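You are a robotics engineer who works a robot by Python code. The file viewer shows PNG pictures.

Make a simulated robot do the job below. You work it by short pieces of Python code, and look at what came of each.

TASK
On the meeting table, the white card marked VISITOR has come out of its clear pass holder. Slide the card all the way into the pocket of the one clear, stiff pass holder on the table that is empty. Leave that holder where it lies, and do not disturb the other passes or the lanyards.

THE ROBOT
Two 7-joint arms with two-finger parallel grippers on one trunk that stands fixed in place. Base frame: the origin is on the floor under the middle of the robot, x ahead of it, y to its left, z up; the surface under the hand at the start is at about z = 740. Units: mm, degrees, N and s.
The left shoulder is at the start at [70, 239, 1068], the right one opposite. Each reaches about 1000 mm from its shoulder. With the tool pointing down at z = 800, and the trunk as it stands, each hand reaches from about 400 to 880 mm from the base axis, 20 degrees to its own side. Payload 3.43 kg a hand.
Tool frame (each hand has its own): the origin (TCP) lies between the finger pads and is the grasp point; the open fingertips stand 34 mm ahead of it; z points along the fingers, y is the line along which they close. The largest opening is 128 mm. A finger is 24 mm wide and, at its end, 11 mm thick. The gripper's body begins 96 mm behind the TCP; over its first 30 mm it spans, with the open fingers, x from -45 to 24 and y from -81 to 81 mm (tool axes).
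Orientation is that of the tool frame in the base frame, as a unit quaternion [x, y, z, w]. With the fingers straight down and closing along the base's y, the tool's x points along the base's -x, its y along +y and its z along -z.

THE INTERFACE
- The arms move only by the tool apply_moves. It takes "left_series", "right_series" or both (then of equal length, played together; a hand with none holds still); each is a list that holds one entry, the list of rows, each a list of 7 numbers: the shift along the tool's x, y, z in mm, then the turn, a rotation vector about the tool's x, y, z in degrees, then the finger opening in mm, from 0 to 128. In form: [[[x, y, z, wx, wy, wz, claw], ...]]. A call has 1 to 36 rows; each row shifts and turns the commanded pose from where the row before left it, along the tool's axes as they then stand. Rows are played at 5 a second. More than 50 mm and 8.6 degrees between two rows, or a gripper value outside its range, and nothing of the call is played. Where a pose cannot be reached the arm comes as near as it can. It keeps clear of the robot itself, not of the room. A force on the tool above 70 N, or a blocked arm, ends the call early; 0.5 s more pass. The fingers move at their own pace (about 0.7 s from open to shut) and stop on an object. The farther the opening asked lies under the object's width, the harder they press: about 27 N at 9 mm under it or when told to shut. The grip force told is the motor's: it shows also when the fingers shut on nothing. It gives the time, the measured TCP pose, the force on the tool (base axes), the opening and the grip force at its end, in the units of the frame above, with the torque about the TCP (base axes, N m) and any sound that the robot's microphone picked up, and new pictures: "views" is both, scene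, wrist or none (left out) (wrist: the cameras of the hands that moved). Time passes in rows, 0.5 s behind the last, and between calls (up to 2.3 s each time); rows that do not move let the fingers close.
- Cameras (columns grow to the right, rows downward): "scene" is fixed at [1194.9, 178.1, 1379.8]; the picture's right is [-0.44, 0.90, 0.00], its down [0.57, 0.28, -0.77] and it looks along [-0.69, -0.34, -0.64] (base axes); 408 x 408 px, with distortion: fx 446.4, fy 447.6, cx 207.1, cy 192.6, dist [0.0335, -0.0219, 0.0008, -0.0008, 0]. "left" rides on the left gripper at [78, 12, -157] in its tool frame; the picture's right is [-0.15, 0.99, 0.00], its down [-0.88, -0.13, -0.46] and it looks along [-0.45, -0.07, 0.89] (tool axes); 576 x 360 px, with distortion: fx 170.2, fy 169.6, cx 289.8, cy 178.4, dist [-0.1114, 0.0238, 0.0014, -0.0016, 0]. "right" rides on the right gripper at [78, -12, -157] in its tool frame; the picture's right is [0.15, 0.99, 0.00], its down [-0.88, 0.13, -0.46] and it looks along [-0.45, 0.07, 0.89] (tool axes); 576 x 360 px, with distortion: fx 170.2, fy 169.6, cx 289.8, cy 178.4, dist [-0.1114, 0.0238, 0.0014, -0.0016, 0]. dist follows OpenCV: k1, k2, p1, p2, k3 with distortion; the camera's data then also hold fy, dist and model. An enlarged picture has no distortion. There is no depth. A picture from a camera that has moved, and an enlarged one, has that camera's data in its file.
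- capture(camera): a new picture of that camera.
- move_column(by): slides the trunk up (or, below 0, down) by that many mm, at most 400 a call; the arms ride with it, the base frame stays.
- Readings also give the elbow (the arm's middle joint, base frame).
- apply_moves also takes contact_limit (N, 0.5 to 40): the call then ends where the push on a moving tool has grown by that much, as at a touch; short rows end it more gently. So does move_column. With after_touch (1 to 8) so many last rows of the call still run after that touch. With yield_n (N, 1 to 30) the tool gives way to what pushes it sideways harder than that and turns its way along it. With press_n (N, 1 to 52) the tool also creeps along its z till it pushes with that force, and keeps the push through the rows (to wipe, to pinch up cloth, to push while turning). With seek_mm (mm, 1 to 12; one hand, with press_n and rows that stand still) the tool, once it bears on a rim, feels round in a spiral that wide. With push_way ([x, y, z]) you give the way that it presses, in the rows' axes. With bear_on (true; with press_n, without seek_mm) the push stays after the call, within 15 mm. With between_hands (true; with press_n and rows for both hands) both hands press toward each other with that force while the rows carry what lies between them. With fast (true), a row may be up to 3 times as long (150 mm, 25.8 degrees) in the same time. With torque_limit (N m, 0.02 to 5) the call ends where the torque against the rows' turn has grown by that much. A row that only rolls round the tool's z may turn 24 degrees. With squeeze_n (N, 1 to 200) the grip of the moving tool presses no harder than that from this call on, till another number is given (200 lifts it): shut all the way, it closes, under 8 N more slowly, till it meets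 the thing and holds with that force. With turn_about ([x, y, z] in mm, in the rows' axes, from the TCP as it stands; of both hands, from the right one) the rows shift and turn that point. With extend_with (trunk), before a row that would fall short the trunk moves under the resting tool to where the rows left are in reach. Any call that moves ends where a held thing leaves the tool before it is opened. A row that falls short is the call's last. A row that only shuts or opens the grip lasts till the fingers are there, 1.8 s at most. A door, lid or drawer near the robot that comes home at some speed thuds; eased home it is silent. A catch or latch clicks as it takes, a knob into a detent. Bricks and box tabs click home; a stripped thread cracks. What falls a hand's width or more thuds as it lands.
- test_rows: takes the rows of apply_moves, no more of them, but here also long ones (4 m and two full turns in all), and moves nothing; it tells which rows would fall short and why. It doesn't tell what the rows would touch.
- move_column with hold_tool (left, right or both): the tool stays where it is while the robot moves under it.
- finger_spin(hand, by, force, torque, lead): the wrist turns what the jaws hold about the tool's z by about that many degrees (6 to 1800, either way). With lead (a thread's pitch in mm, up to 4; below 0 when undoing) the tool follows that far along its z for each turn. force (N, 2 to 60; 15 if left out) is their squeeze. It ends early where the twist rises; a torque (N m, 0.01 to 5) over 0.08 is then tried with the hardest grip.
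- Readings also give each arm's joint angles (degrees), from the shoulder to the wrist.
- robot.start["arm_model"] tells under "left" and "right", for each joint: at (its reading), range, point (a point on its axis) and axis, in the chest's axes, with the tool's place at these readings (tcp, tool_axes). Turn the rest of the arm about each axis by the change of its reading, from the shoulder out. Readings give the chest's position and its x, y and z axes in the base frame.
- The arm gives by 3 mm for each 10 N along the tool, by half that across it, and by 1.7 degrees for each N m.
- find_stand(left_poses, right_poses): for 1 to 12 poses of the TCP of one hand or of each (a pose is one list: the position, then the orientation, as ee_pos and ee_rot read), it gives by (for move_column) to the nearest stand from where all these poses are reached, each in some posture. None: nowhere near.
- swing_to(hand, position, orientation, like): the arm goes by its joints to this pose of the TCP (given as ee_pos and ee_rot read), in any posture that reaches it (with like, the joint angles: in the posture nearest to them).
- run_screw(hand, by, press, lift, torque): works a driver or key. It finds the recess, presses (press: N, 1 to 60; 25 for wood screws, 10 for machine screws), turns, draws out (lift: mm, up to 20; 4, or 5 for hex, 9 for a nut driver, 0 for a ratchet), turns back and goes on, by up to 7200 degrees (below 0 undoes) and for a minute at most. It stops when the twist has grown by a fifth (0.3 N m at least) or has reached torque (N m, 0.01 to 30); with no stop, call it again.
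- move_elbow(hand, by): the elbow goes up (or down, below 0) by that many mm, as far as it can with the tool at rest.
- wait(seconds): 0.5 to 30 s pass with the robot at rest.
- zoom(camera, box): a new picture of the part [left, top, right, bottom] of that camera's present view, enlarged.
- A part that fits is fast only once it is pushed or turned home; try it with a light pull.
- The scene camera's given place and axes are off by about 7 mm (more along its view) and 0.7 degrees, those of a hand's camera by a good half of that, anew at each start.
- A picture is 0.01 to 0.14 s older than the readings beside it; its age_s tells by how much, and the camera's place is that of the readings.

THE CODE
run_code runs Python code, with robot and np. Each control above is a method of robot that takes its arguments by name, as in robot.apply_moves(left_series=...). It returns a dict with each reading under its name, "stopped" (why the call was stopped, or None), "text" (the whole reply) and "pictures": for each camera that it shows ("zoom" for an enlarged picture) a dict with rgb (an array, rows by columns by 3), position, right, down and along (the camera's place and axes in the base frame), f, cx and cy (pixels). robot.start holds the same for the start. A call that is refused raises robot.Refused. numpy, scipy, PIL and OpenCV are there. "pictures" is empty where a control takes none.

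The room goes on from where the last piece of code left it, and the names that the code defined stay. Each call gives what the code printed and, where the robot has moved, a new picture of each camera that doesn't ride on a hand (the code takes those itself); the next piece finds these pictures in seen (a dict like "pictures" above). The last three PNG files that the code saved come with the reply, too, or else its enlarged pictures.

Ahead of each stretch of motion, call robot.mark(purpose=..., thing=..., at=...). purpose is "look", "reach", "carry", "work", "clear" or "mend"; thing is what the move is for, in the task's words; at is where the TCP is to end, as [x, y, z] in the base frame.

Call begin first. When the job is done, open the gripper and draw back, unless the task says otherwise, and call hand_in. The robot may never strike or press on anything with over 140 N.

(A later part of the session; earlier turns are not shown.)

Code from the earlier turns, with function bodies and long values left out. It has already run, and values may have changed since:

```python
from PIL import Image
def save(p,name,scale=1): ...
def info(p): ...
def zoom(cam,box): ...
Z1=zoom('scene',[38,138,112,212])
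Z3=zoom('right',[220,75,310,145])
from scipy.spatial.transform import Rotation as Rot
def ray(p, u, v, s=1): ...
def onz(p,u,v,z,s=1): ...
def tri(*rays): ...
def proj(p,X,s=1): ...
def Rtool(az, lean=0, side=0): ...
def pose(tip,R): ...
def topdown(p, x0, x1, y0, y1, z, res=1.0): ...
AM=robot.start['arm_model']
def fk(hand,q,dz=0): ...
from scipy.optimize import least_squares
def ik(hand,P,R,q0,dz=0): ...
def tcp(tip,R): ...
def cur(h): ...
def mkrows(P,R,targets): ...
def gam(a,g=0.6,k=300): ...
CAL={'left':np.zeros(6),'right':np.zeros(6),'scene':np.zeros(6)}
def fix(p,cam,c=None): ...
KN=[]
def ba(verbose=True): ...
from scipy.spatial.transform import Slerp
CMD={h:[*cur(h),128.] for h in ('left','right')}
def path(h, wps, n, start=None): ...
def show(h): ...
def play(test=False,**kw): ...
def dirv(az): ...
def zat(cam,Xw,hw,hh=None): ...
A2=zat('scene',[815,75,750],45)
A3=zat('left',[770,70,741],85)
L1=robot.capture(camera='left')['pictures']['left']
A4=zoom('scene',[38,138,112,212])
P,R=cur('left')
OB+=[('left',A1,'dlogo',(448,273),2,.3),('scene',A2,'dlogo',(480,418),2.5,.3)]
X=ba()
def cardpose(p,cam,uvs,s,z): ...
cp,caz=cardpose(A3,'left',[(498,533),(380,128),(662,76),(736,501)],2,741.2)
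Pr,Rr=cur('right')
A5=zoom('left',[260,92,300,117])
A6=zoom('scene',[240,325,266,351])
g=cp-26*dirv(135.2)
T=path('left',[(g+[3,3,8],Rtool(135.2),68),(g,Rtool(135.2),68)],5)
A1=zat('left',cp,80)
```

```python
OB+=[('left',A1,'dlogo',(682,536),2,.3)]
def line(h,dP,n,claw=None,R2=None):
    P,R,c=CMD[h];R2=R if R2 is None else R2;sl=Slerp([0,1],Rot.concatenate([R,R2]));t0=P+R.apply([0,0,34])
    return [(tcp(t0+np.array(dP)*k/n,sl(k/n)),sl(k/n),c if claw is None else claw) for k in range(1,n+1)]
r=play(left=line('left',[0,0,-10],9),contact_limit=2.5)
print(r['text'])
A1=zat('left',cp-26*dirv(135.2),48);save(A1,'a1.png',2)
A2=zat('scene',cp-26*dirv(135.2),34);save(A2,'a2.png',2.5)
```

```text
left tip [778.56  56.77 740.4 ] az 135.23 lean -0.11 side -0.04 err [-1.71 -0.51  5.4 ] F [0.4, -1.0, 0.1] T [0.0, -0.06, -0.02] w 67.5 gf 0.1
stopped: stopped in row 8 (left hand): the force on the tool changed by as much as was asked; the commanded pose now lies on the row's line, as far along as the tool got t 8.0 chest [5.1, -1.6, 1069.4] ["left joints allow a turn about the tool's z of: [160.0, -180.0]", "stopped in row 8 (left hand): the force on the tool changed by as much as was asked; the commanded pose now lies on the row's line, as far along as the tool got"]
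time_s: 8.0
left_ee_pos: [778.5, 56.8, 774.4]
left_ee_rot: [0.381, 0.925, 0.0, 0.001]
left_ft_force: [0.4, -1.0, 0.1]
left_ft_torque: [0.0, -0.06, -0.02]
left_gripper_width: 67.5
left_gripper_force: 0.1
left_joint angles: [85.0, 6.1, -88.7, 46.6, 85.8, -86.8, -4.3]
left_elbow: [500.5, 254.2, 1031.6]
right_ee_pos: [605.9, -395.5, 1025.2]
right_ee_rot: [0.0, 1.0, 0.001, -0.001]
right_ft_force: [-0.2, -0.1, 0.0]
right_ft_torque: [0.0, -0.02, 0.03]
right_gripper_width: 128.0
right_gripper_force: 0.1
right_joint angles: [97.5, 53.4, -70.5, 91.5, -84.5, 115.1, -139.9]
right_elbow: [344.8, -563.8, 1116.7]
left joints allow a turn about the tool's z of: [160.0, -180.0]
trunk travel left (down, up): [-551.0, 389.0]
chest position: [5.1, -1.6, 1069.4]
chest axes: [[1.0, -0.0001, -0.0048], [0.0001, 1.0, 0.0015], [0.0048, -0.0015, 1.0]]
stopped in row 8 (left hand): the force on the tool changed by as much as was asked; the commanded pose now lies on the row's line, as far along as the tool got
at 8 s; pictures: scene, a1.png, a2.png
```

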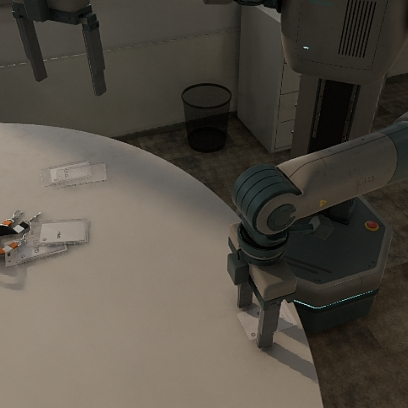

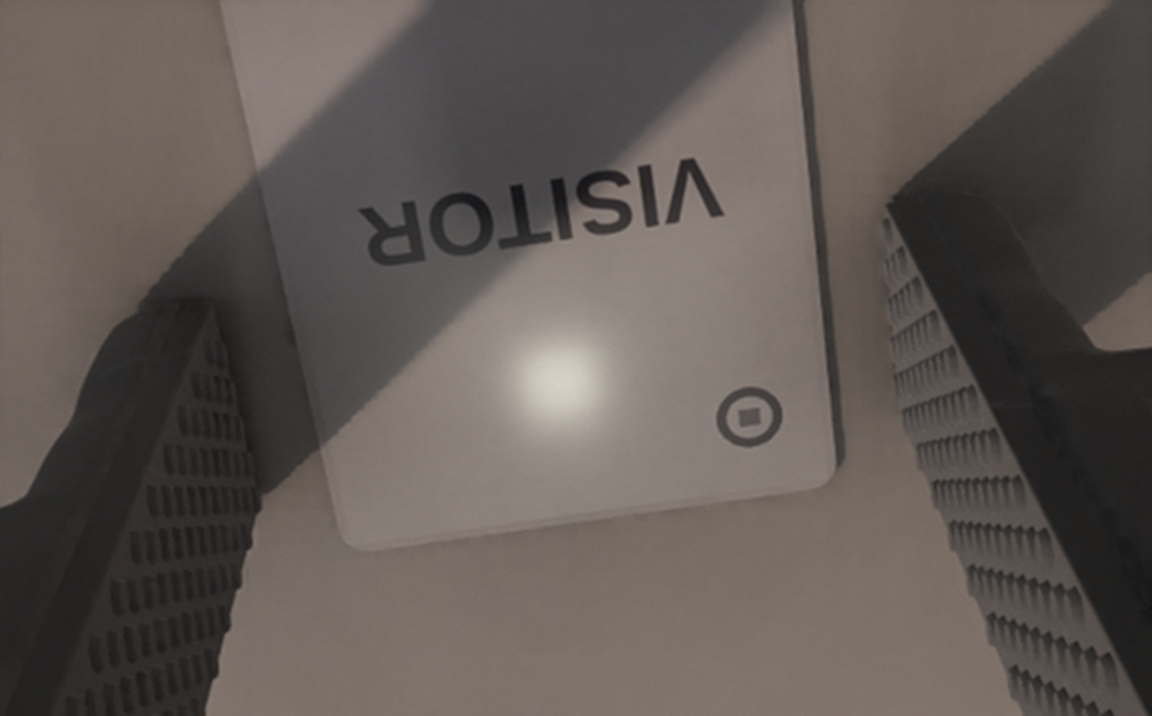

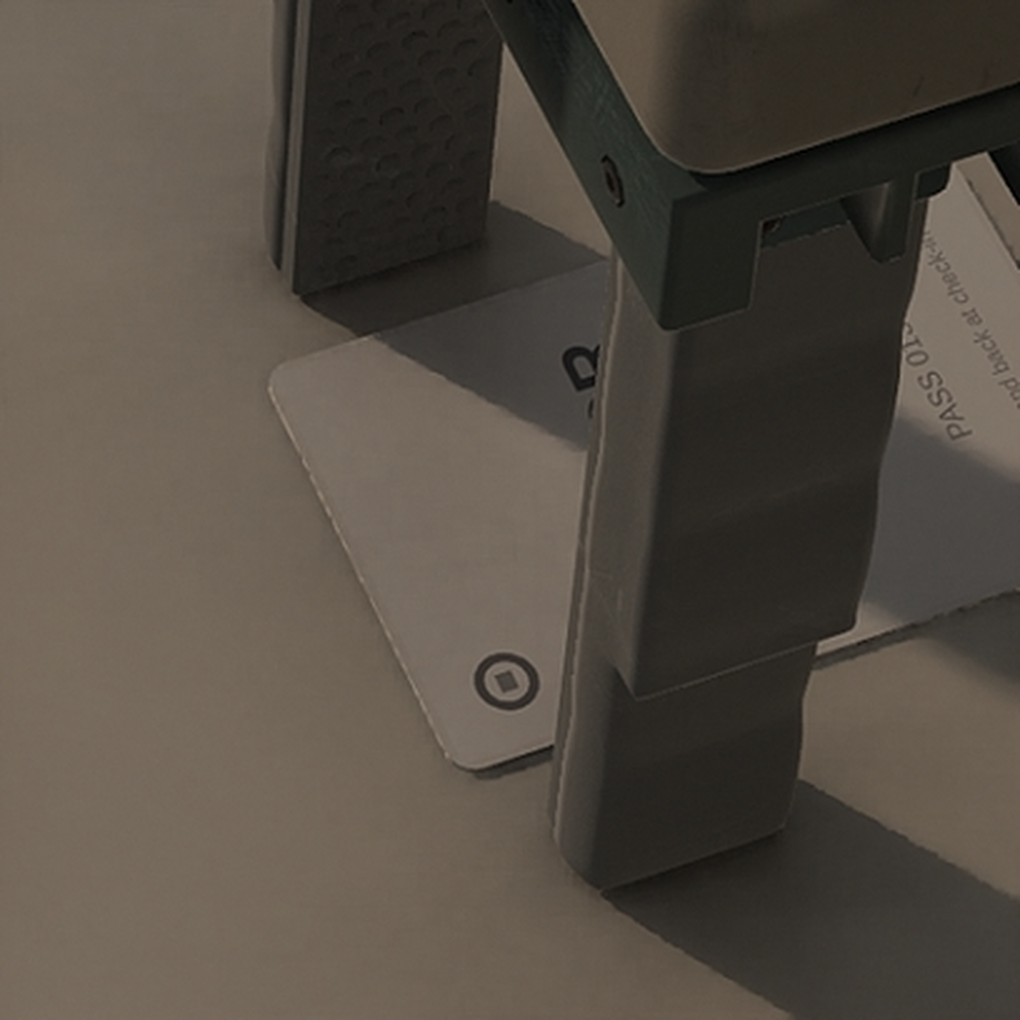

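```python
OB+=[('left',A1,'dlogo',(749,417),2,.3)]
CMD['left'][0][2]=774.1
robot.mark(purpose='reach',thing='white card marked VISITOR',at=[779.,57.,774.])
T=line('left',[0,0,-1.2],2)
T+=[(T[-1][0],T[-1][1],0)]
r=play(left=T,squeeze_n=7)
A1=zat('left',cp-26*dirv(135.2),48);save(A1,'a1.png',2)
A2=zat('scene',cp-26*dirv(135.2),34);save(A2,'a2.png',2.5)
```

```text
left tip [778.56  56.67 740.3 ] az 135.08 lean -0.11 side -0.04 err [-1.71 -0.61  1.4 ] F [-0.3, 0.5, 4.0] T [0.08, 0.02, -0.03] w 53.8 gf 7.3
stopped: None t 9.9 chest [4.7, -1.5, 1069.5] ["left joints allow a turn about the tool's z of: [160.0, -180.0]"]
at 10 s; pictures: scene, a1.png, a2.png
```

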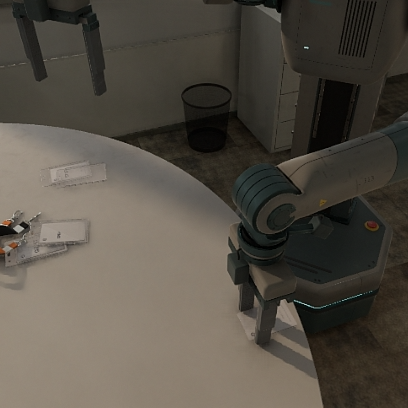

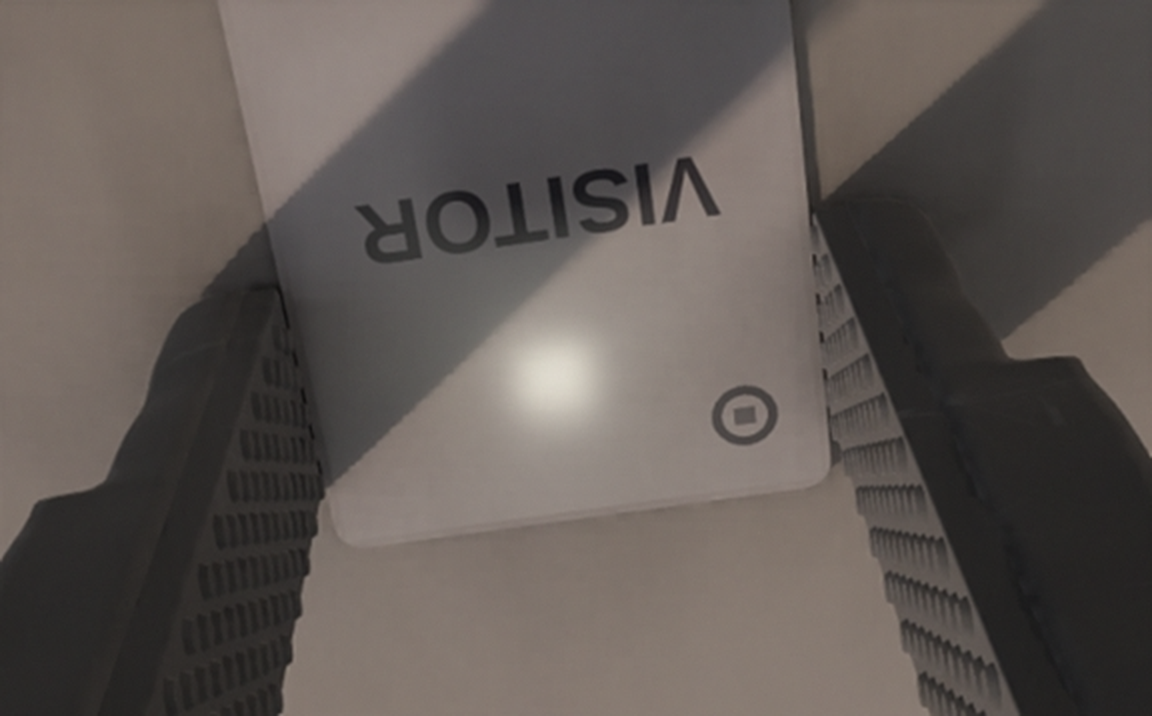

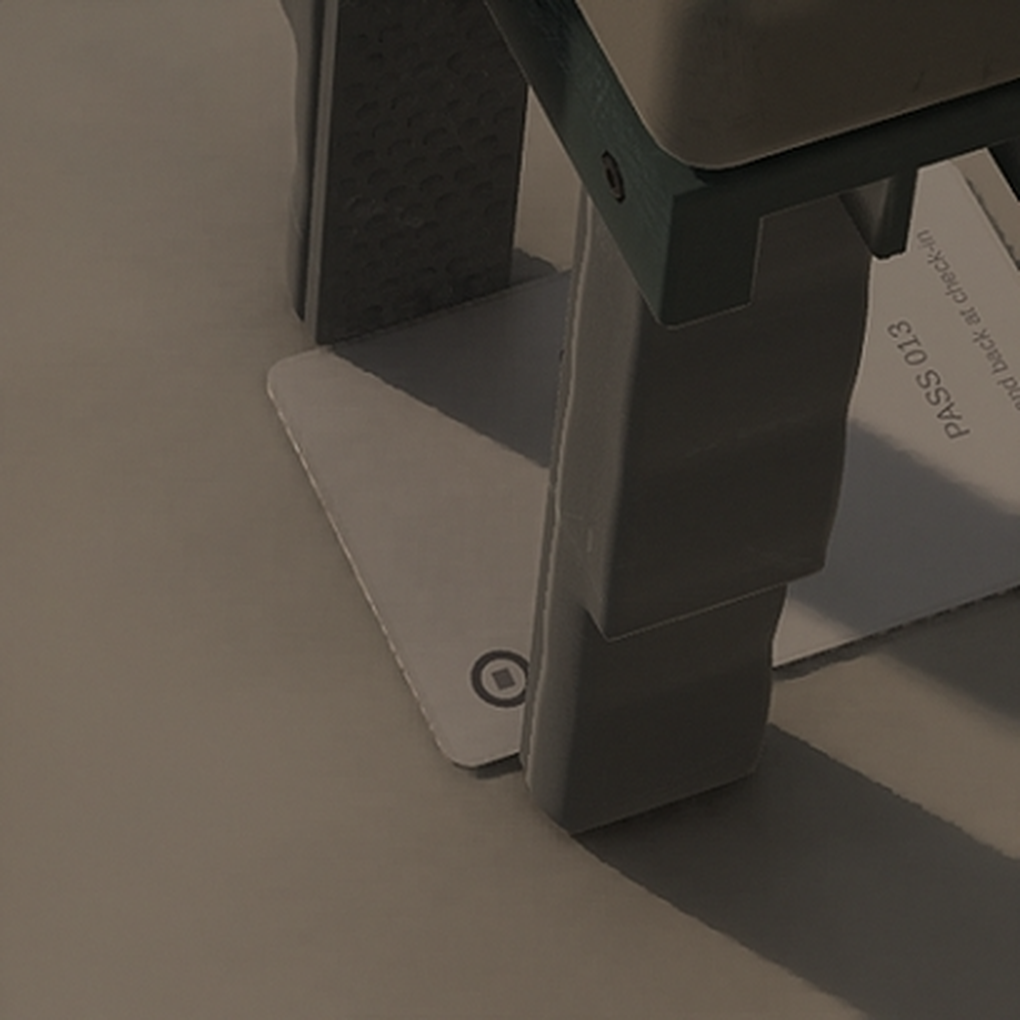

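```python
A0=zoom('left',[200,85,360,185])
t0=CMD['left'][0]+CMD['left'][1].apply([0,0,34])
g=np.array([700,-120,743.])
T=line('left',[0,0,5],2)
T+=path('left',[(t0*0.7+g*0.3+[0,0,9],Rtool(134),0),(t0*0.3+g*0.7+[0,0,7],Rtool(132),0),(g,Rtool(131),0)],9,start=T[-1])
play(test=True,left=T)
robot.mark(purpose='carry',thing='white card marked VISITOR',at=[700.,-120.,774.])
r=play(left=T)
A1=zoom('left',[200,85,360,185]);save(A0,'a0.png',2);save(A1,'a1.png',2)
A2=zat('scene',g+26*dirv(131),36);save(A2,'a2.png',2.5)
```

```text
every row is in reach {'left_series': (np.float64(28.7), np.float64(0.7))}
left tip [ 698.01 -121.    743.6 ] az 130.71 lean -0.40 side 0.32 err [-2.  -0.7  0.6] F [0.0, 0.8, 0.4] T [-0.02, -0.02, 0.0] w 53.8 gf 7.8
stopped: None t 13.4 chest [4.6, -2.1, 1070.1] ["left joints allow a turn about the tool's z of: [180.0, -160.0]"]
at 13 s; pictures: scene, a0.png, a1.png, a2.png
```

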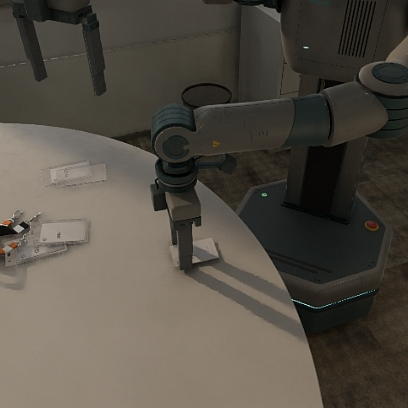

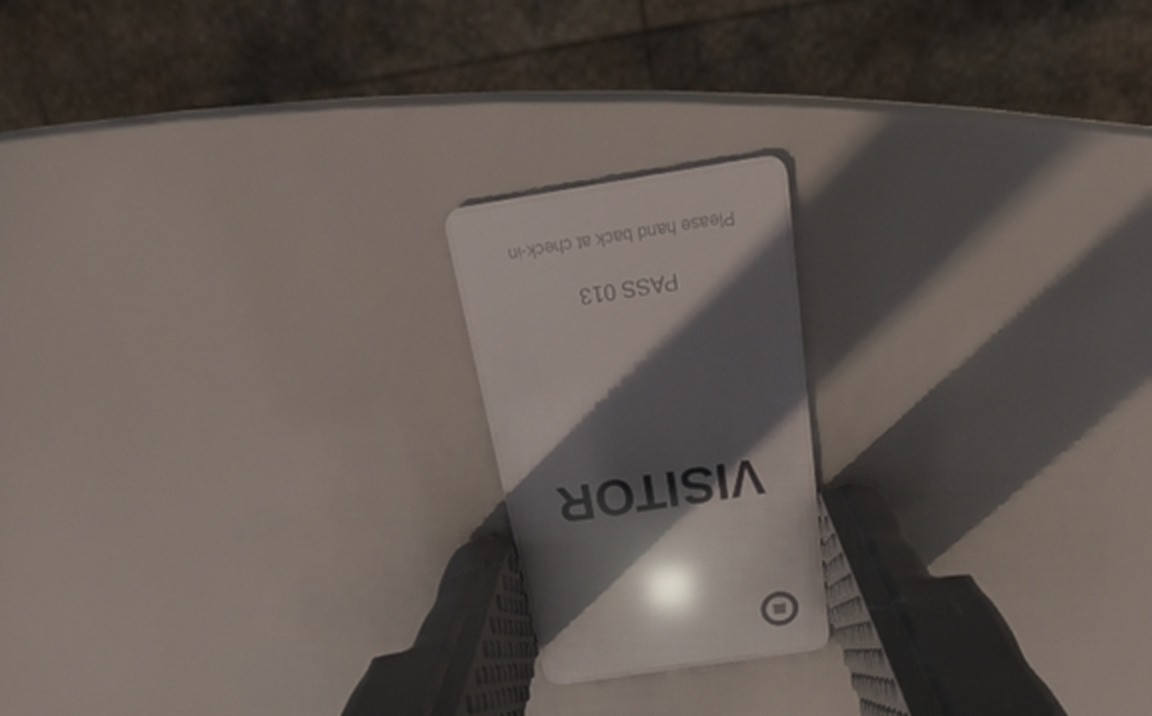

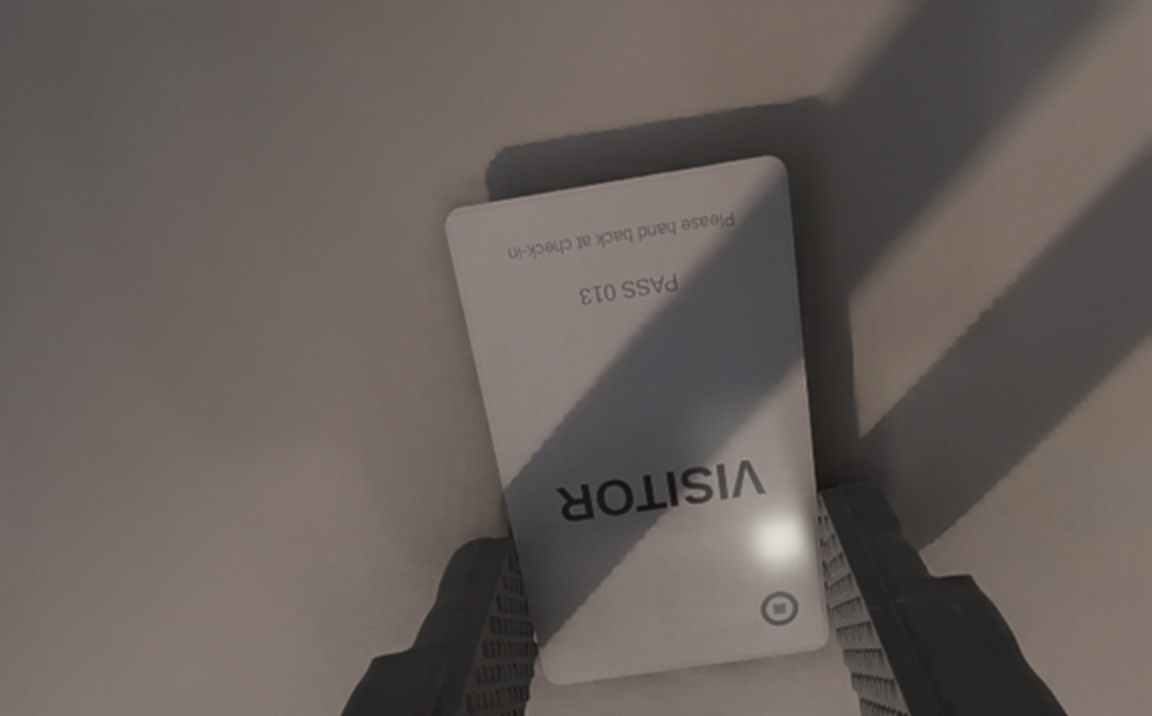

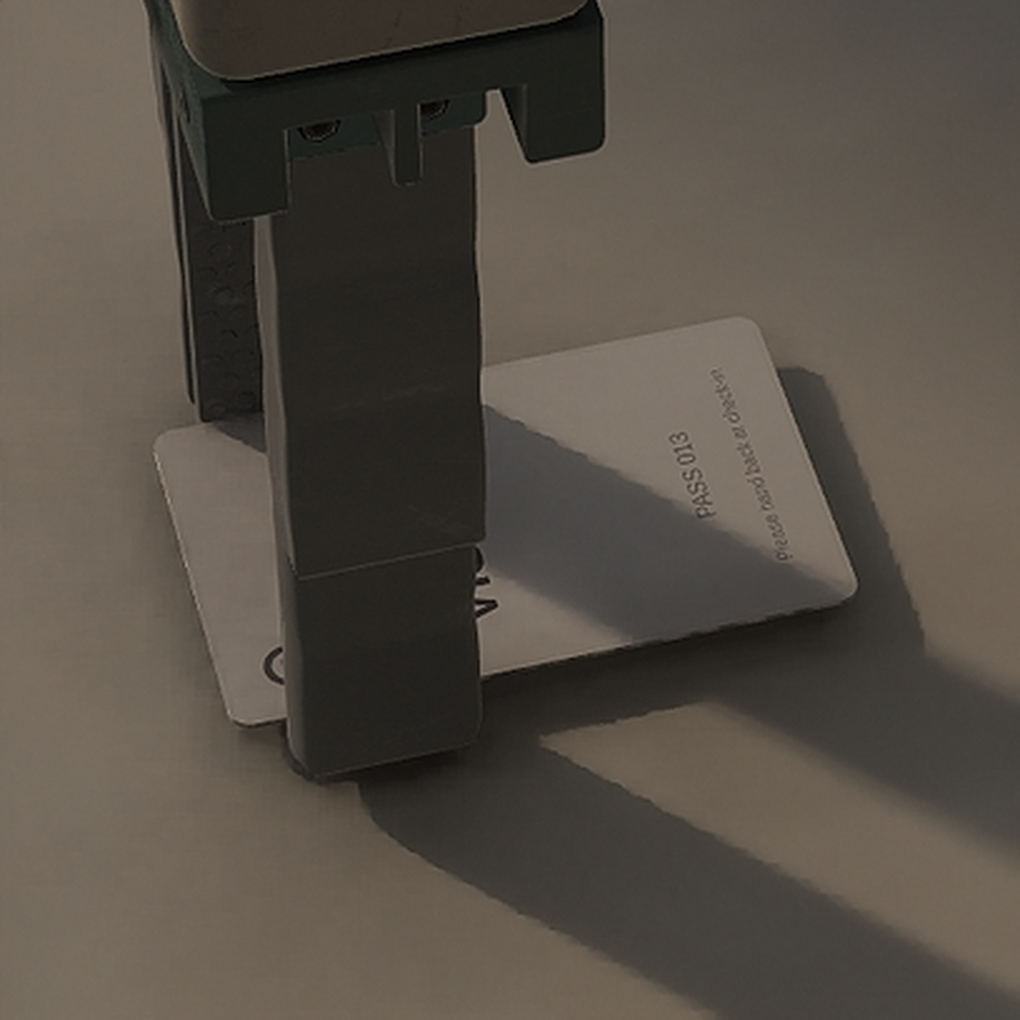

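```python
for n,a,b in zip('ABCD',[(147,432),(751,313),(862,601),(233,729)],[(542,688),(441,209),(785,151),(830,649)]):
    OB+= [('scene',A2,'e'+n,a,2.5,.4),('left',A1,'e'+n,b,2,.4)]
ZP={'cA':(741,.4),'cB':(741,.4),'cC':(741,.4),'cD':(741,.4),'sslot':(741.2,.6),'dlogo':(741,.3),'clogo':(741,.3),'eA':(744.3,.4),'eD':(744.3,.4)}
robot.mark(purpose='carry',thing='white card marked VISITOR',at=[700.,-120.,774.])
T=line('left',[0,0,-3.2],2);T+=[(T[-1][0],T[-1][1],68)]
r=play(left=T)
A1=zoom('left',[200,85,360,185]);save(A1,'a1.png',2)
X=ba()
C=np.array([X['e'+n] for n in 'ABCD']);d=(C[1]+C[2]-C[0]-C[3])/2
cp=C.mean(0);caz=np.degrees(np.arctan2(d[1],d[0]));print(cp,caz)
g=cp-31*dirv(caz);g[2]=750
TL=path('left',[([690,-105,785],Rtool(131,-2),80),([560,110,830],Rtool(130,-20),84)],10)
TR=path('right',[([690,-200,850],Rtool(142),84),(g+[0,-6,30],Rtool(caz+1),70),(g,Rtool(caz),68)],17)
TL+=[TL[-1]]*(len(TR)-len(TL))
play(test=True,left=TL,right=TR)
print(np.array([np.r_[a[0],b[0]] for a,b in zip(TL,TR)]))
```

```text
left tip [ 700.05 -122.38  740.5 ] az 130.71 lean -0.30 side 0.37 err [ 0.1 -2.1  0.7] F [0.0, 0.1, 0.1] T [0.02, -0.01, 0.01] w 67.7 gf 0.0
stopped: None t 14.2 chest [4.5, -2.1, 1070.1] ["left joints allow a turn about the tool's z of: [180.0, -160.0]"]
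{'left': array([-3.2 , -1.27,  0.08, -0.35, -0.61,  0.15]), 'right': array([ 4.94, -0.63,  0.35, -0.  , -0.01,  0.15]), 'scene': array([-3.39,  4.42, -1.64, -0.06,  0.16,  0.38])} rms 1.0217989893554096 4.808655265160196
cA [838.54  14.43 741.06]
cB [777.56  75.07 741.15]
cC [815.65 113.35 740.86]
cD [876.9   52.89 740.94]
clogo [863.94  53.25 740.98]
dlogo [798.09  63.83 740.54]
eA [ 689.72 -153.57  744.17]
eB [634.32 -88.04 744.91]
eC [674.86 -52.8  742.82]
eD [ 731.1  -117.45  744.03]
hslot [ 612.87 -485.89  744.52]
plogo [ 782.5  -379.16  748.69]
slogo [ 618.63 -492.67  742.45]
sslot [ 622.61 -522.89  741.17]
[ 682.5  -102.96  743.98] 130.61167327857464
every row is in reach {'left_series': (np.float64(43.6), np.float64(2.8)), 'right_series': (np.float64(29.6), np.float64(4.5))}
[[ 696.99 -115.69  791.76  610.68 -386.99 1020.6 ]
 [ 691.09 -106.92  815.65  617.49 -374.83 1013.75]
 [ 680.99  -91.59  827.55  625.77 -359.61 1004.75]
 [ 666.91  -69.52  838.29  635.01 -341.91  993.67]
 [ 649.06  -40.86  847.53  644.73 -322.3   980.66]
 [ 628.16   -6.77  854.51  654.46 -301.32  965.91]
 [ 605.67   30.34  859.01  663.81 -279.49  949.69]
 [ 583.73   66.8   861.29  672.43 -257.29  932.33]
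 [ 565.02   98.02  861.99  680.05 -235.18  914.24]
 [ 552.53  118.91  861.95  686.49 -213.58  895.87]
 [ 552.53  118.91  861.95  691.75 -192.58  877.7 ]
 [ 552.53  118.91  861.95  696.56 -170.49  859.87]
 [ 552.53  118.91  861.95  700.27 -151.1   842.31]
 [ 552.53  118.91  861.95  702.29 -137.72  825.29]
 [ 552.53  118.91  861.95  702.68 -131.09  809.39]
 [ 552.53  118.91  861.95  702.68 -127.81  794.79]
 [ 552.53  118.91  861.95  702.68 -126.5   784.  ]]
at 14 s; pictures: scene, a1.png
```

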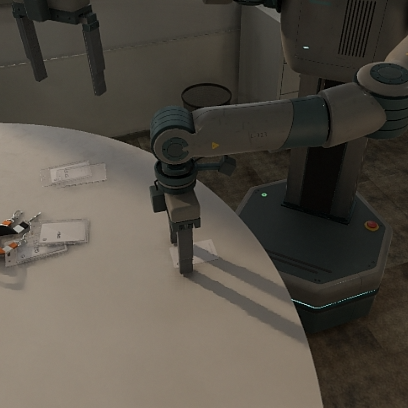

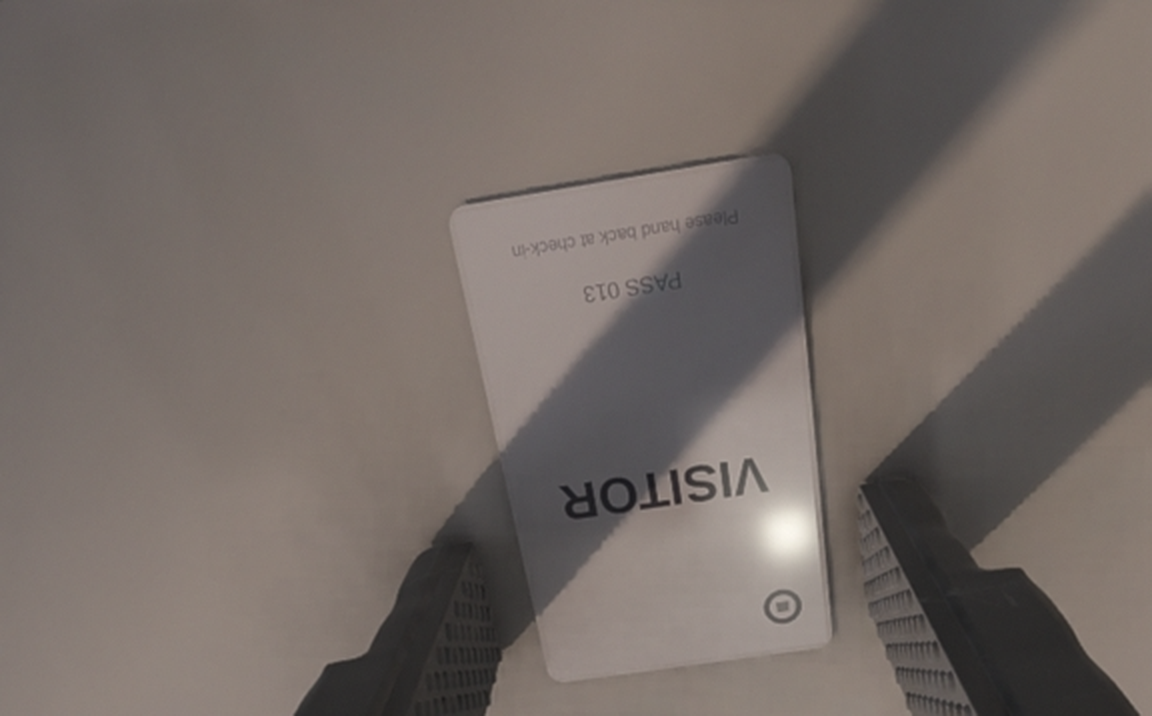

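```python
cp=cp+[1.5,-0.7,0];cp[2]=741
g=cp-31*dirv(caz);g[2]=747
TR=path('right',[([690,-200,850],Rtool(142),84),(g+[0,-6,30],Rtool(caz+1),70),(g,Rtool(caz),68)],17)
robot.mark(purpose='reach',thing='white card marked VISITOR',at=[float(g[0]),float(g[1]),774.])
r=play(left=TL,right=TR)
B1=zoom('right',[215,85,375,185]);save(B1,'a1.png',2)
B2=zat('scene',cp,36);save(B2,'a2.png',2.5)
```

```text
left tip [559.31 111.65 830.87] az 130.16 lean -20.09 side 0.06 err [-0.73  1.69  0.85] F [-1.1, 0.6, 0.3] T [0.02, -0.02, 0.01] w 82.4 gf 0.1
right tip [ 702.54 -128.02  746.9 ] az 130.82 lean -0.10 side 0.21 err [-1.58 -0.7  -0.1 ] F [0.1, -0.1, 0.0] T [0.03, -0.02, 0.0] w 68.9 gf 0.1
stopped: None t 18.9 chest [5.2, 0.1, 1070.1] ["left joints allow a turn about the tool's z of: [200.0, -140.0]", "right joints allow a turn about the tool's z of: [250.0, -90.0]"]
at 19 s; pictures: scene, a1.png, a2.png
```

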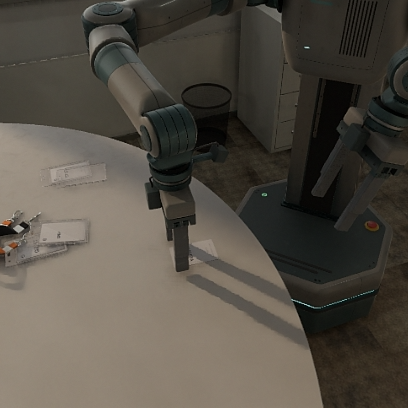

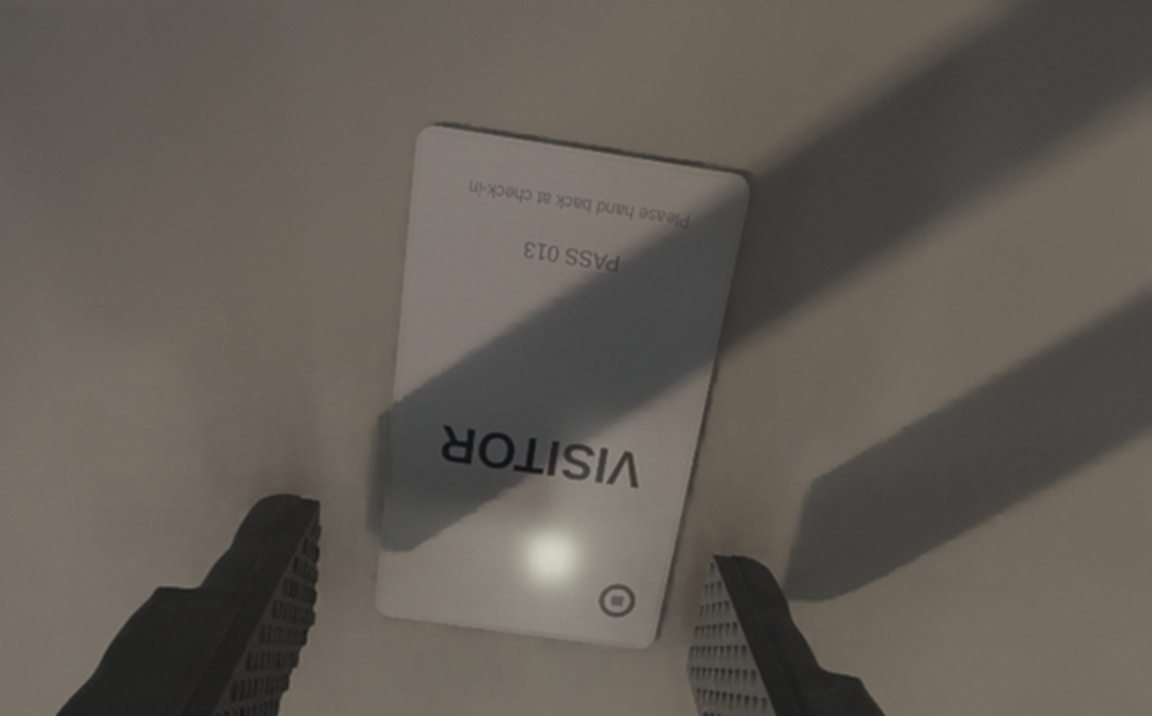

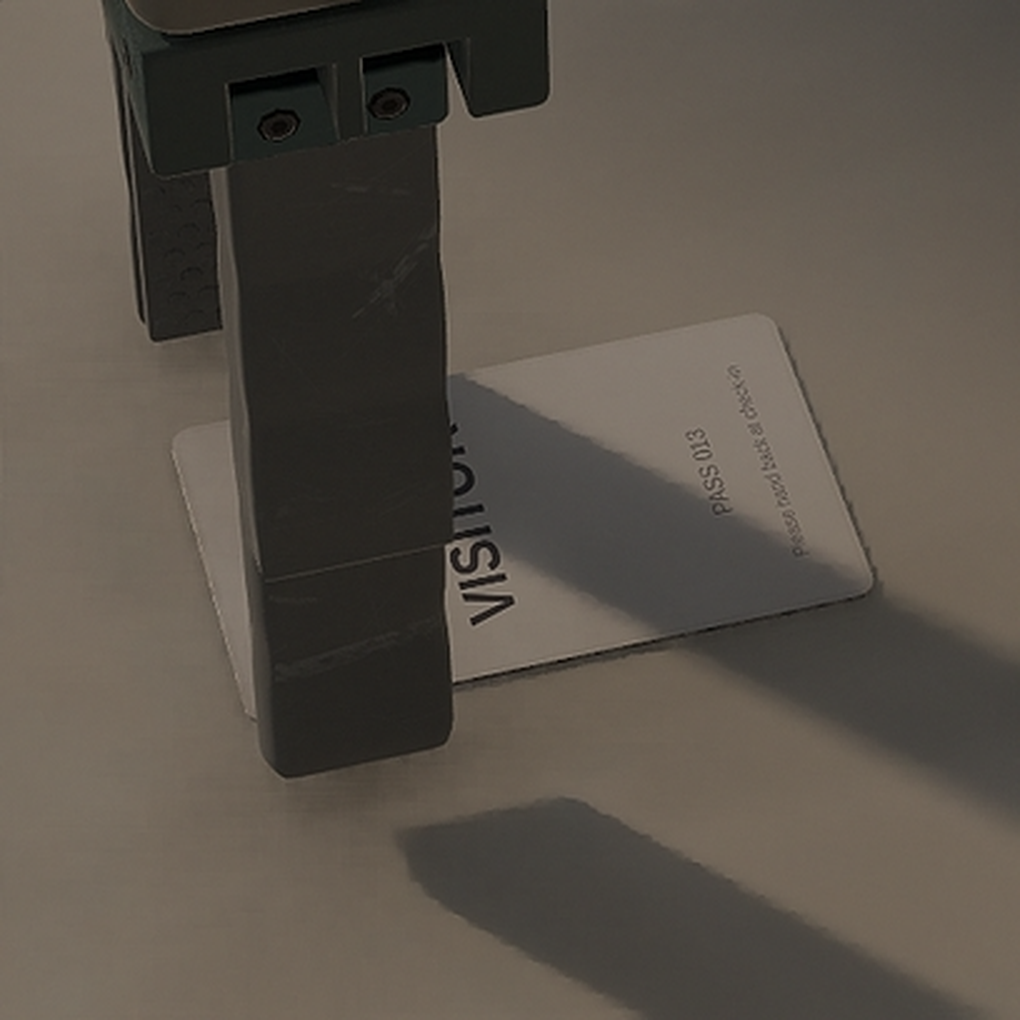

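```python
P,R=cur('right')
for (sy,sx),uv in {(-1,1):(319,500),(1,1):(713,554)}.items(): KN.append(('right',B1,P+R.apply([sx*11.6,sy*34.8,34]),uv,2,0.3))
for n,a,b in zip('ABCD',[(166,430),(770,309),(878,592),None],[(374,614),(417,122),(752,173),(653,650)]):
    if a: OB+= [('scene',B2,'f'+n,a,2.5,.4),('right',B1,'f'+n,b,2,.4)];ZP['f'+n]=(741,.3)
def key(p): return tuple(np.round(p['position'],1))
def ba(verbose=True):
    global POFF
    names=sorted({o[2] for o in OB});cams=['left','right','scene']
    keys=sorted({key(o[1]) for o in OB if o[0]!='scene'});nk=len(keys)
    X0=[tri(*[ray(fix(o[1],o[0]),*o[3],o[4]) for o in OB if o[2]==n])[0] for n in names]
    def f(x):
        C={c:x[6*i:6*i+6] for i,c in enumerate(cams)};O=dict(zip(keys,x[18:18+6*nk].reshape(-1,6)));X=dict(zip(names,x[18+6*nk:].reshape(-1,3)));r=[]
        for c in cams: r+=list(C[c]/(np.array([5,5,8,.5,.5,.5]) if c=='scene' else np.array([3,3,4,.3,.3,.3])))
        for k in keys: r+=list(O[k]/np.array([.7,.7,.5,.12,.12,.12]))
        for cam,p,n,uv,s,sg in KN+OB:
            kn=not isinstance(n,str)
            if kn and cam=='scene': sg=1.2
            Y=n if kn else X[n];q=fix(p,cam,C[cam]+(0 if kn or cam=='scene' else O[key(p)]))
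            r+=list((proj(q,Y,s)-uv)/s/p['f']*((Y-q['position'])@q['along'])/sg)
        for n,(z,sg) in ZP.items(): r.append((X[n][2]-z)/sg)
        return np.array(r)
    s=least_squares(f,np.r_[np.concatenate([CAL[c] for c in cams]),np.zeros(6*nk),np.ravel(X0)])
    for i,c in enumerate(cams): CAL[c]=s.x[6*i:6*i+6]
    POFF=dict(zip(keys,s.x[18:18+6*nk].reshape(-1,6)))
    X=dict(zip(names,s.x[18+6*nk:].reshape(-1,3)))
    if verbose: print(CAL,'rms',np.sqrt(np.mean(s.fun[18:]**2)),np.abs(s.fun).max());print(np.array([np.r_[k,v] for k,v in POFF.items()]));print({n:X[n] for n in names if n[0] in 'hsp'})
    return X
X=ba()
cp,caz=cardpose(B1,'right',[(374,614),(417,122),(752,173),(653,650)],2,741)
print(R.inv().apply(cp-P))
```

```text
{'left': array([-3.53, -0.62,  0.48, -0.16, -0.55,  0.23]), 'right': array([ 5.73, -0.64,  0.09,  0.05, -0.13,  0.17]), 'scene': array([ 0.23,  2.9 ,  1.81, -0.21, -0.07,  0.54])} rms 0.6840062153965419 3.0877125155911695
[[ 527.2  -407.8  1181.2     0.03    0.04    0.01    0.      0.02   -0.05]
 [ 569.2   151.9  1196.5    -0.05    0.21   -0.08   -0.05   -0.05   -0.06]
 [ 642.4   -76.6   937.5     0.35   -0.67   -0.48    0.08    0.03    0.02]
 [ 656.5   -53.2   935.1     0.57   -0.08   -0.07    0.01    0.07   -0.01]
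 [ 731.    120.4   936.5     0.92    0.62   -0.03   -0.07    0.1     0.01]
 [ 732.6   120.7   932.9    -0.22   -0.29    0.      0.03   -0.02   -0.  ]
 [ 761.3   147.1   954.8    -0.57    0.75    0.01   -0.09   -0.07   -0.01]]
{'hslot': array([ 612.56, -486.15,  744.01]), 'plogo': array([ 781.98, -379.2 ,  748.65]), 'slogo': array([ 618.31, -492.95,  741.9 ]), 'sslot': array([ 622.33, -523.03,  740.98])}
[ 684.07 -104.16  741.  ] az 130.88076924331506 131.0534850691773 L 84.56059646872919 W 53.27860281405923
[30.15  1.64 39.84]
at 19 s; pictures: none, as the robot has not moved
```

```python
d=CMD['right'][1].apply([-9.6,1.9,4])
T=line('right',d,3,R2=Rtool(130.8,0,-0.1))
sv=CMD['right'];CMD['right']=list(T[-1]);T+=line('right',[0,0,-9],9);CMD['right']=sv
robot.mark(purpose='reach',thing='white card marked VISITOR',at=[float(T[-1][0][0]),float(T[-1][0][1]),774.])
r=play(right=T,contact_limit=2.5)
B1=zoom('right',[215,95,375,195]);save(B1,'a1.png',2)
B2=zat('scene',cp-20*dirv(131),36);save(B2,'a2.png',2.5)
```

```text
right tip [ 710.41 -132.43  740.1 ] az 130.82 lean 0.06 side 0.15 err [-1.33  0.89  6.1 ] F [-0.1, -0.2, 1.9] T [0.04, -0.03, 0.01] w 68.9 gf 0.0
stopped: stopped in row 10 (right hand): the force on the tool changed by as much as was asked; the commanded pose now lies on the row's line, as far along as the tool got t 21.3 chest [5.1, 0.2, 1070.0] ["right joints allow a turn about the tool's z of: [250.0, -90.0]", "stopped in row 10 (right hand): the force on the tool changed by as much as was asked; the commanded pose now lies on the row's line, as far along as the tool got"]
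at 21 s; pictures: scene, a1.png, a2.png
```

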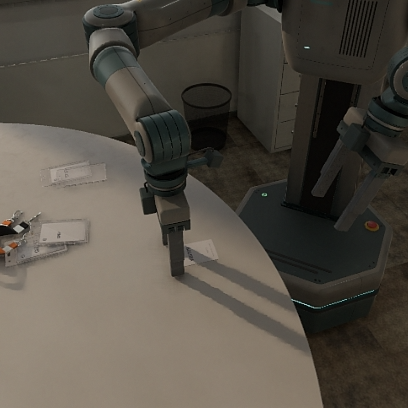

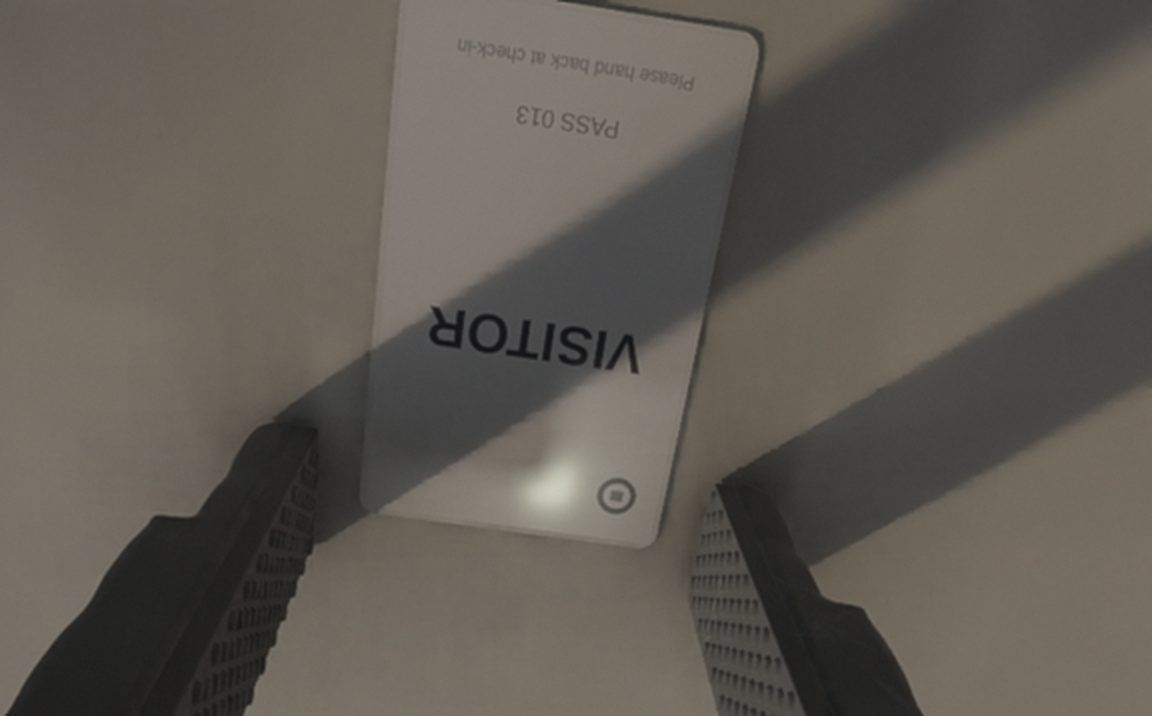

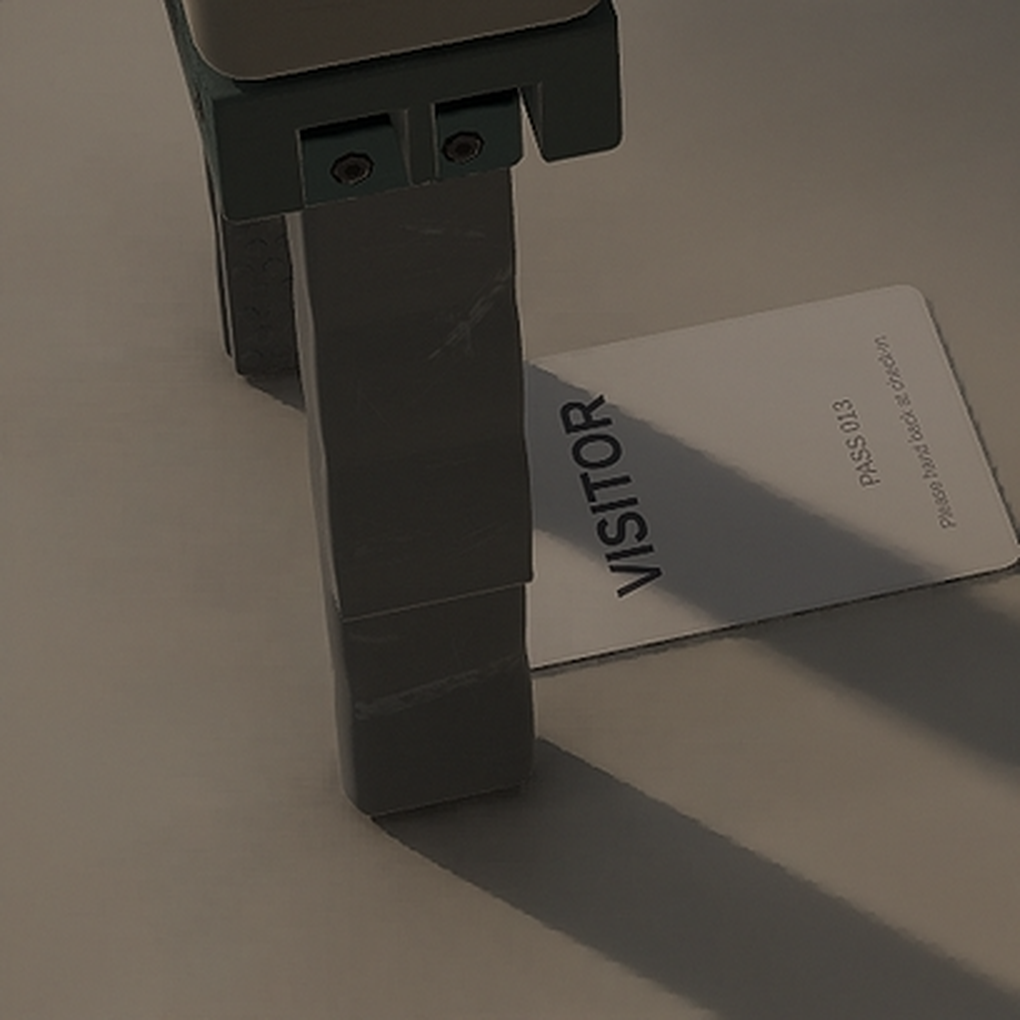

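```python
CMD['right'][0][2]=773.8
T=line('right',[0,0,-0.9],2)
T+=[(T[-1][0],T[-1][1],0)]
r=play(right=T,squeeze_n=8)
RB=[215,72,375,172]
B0=zoom('right',RB);save(B0,'a1.png',2);PG=cur('right')
B0b=zoom('right',[252,130,322,174]);Image.fromarray(gam(B0b['rgb'])).resize((1152,716),Image.LANCZOS).save('a2.png')
```

```text
right tip [ 709.1 -132.4  739.2] az 130.71 lean 0.00 side -0.00 err [-2.73  0.89  0.3 ] F [2.0, 0.7, 2.3] T [0.01, 0.03, -0.02] w 53.6 gf 7.5
stopped: None t 23.1 chest [5.1, 0.3, 1070.1] ["right joints allow a turn about the tool's z of: [250.0, -90.0]"]
at 23 s; pictures: scene, a1.png, a2.png
```

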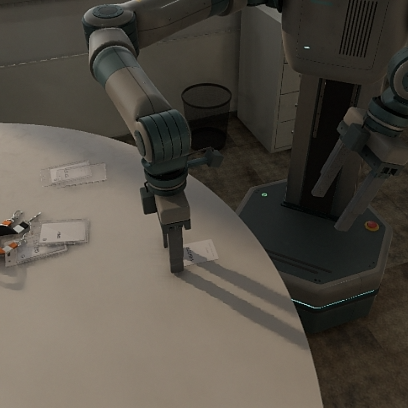

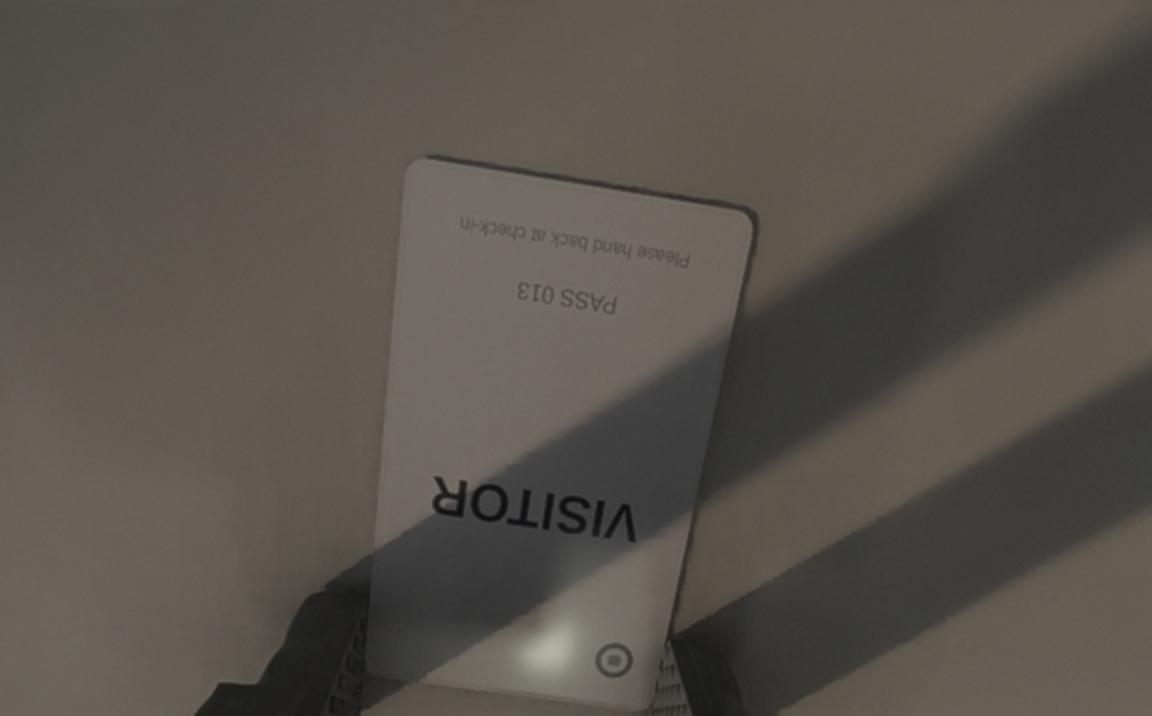

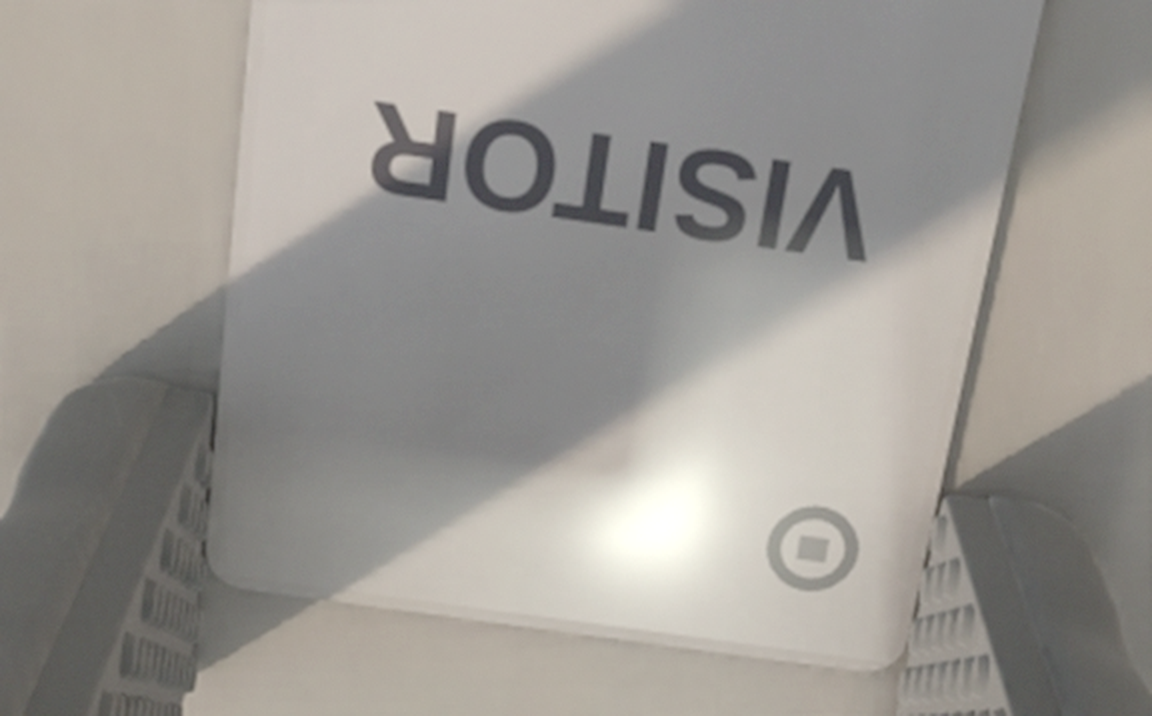

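```python
t0=CMD['right'][0]+CMD['right'][1].apply([0,0,34])
T=line('right',[0,0,4],1)
T+=path('right',[(t0+[0,-8,18],Rtool(130.8),0),(t0+[-6,-60,36],Rtool(130.5),0)],5,start=T[-1])
robot.mark(purpose='carry',thing='white card marked VISITOR',at=[670.,-556.,796.])
r=play(right=T)
B1=zoom('right',RB);save(B1,'a1.png',2)
B2=zoom('scene',[38,138,112,212]);save(B2,'a2.png',2.5)
hh=np.array([onz(fix(Z3,'right'),u,v,z,2) for u,v,z in [(367,423,746),(727,182,749),(867,438,749),(518,657,746),(422,387,749),(571,620,749)]])
h2=np.array([onz(fix(Z1,'scene'),u,v,z,2.5) for u,v,z in [(255,440,746),(916,340,749),(941,575,749),(249,687,746),(367,417,749),(367,657,749)]])
for H in (hh,h2):
    d=(H[1]+H[2]-H[4]-H[5])/2;print(H,(H[4]+H[5])/2,(H[1]+H[2])/2,np.degrees(np.arctan2(d[1],d[0])),np.linalg.norm(d))
```

```text
right tip [ 703.7 -194.2  774.9] az 130.71 lean 0.00 side -0.00 err [-2.17 -0.95 -0.  ] F [-0.3, 0.1, -0.5] T [0.01, -0.02, 0.0] w 53.6 gf 7.3
stopped: None t 24.9 chest [5.1, -0.1, 1070.1] ["right joints allow a turn about the tool's z of: [250.0, -90.0]"]
[[ 587.97 -510.97  746.  ]
 [ 520.62 -425.5   749.  ]
 [ 573.06 -383.34  749.  ]
 [ 642.87 -469.23  746.  ]
 [ 576.96 -496.57  749.  ]
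 [ 630.04 -455.18  749.  ]] [ 603.5  -475.88  749.  ] [ 546.84 -404.42  749.  ] 128.4113592135048 91.19402147825187
[[ 591.68 -511.86  746.  ]
 [ 523.   -423.9   749.  ]
 [ 575.52 -381.04  749.  ]
 [ 644.73 -468.14  746.  ]
 [ 581.25 -495.59  749.  ]
 [ 633.07 -452.83  749.  ]] [ 607.16 -474.21  749.  ] [ 549.26 -402.47  749.  ] 128.90862134830667 92.19136993613584
at 25 s; pictures: scene, a1.png, a2.png
```

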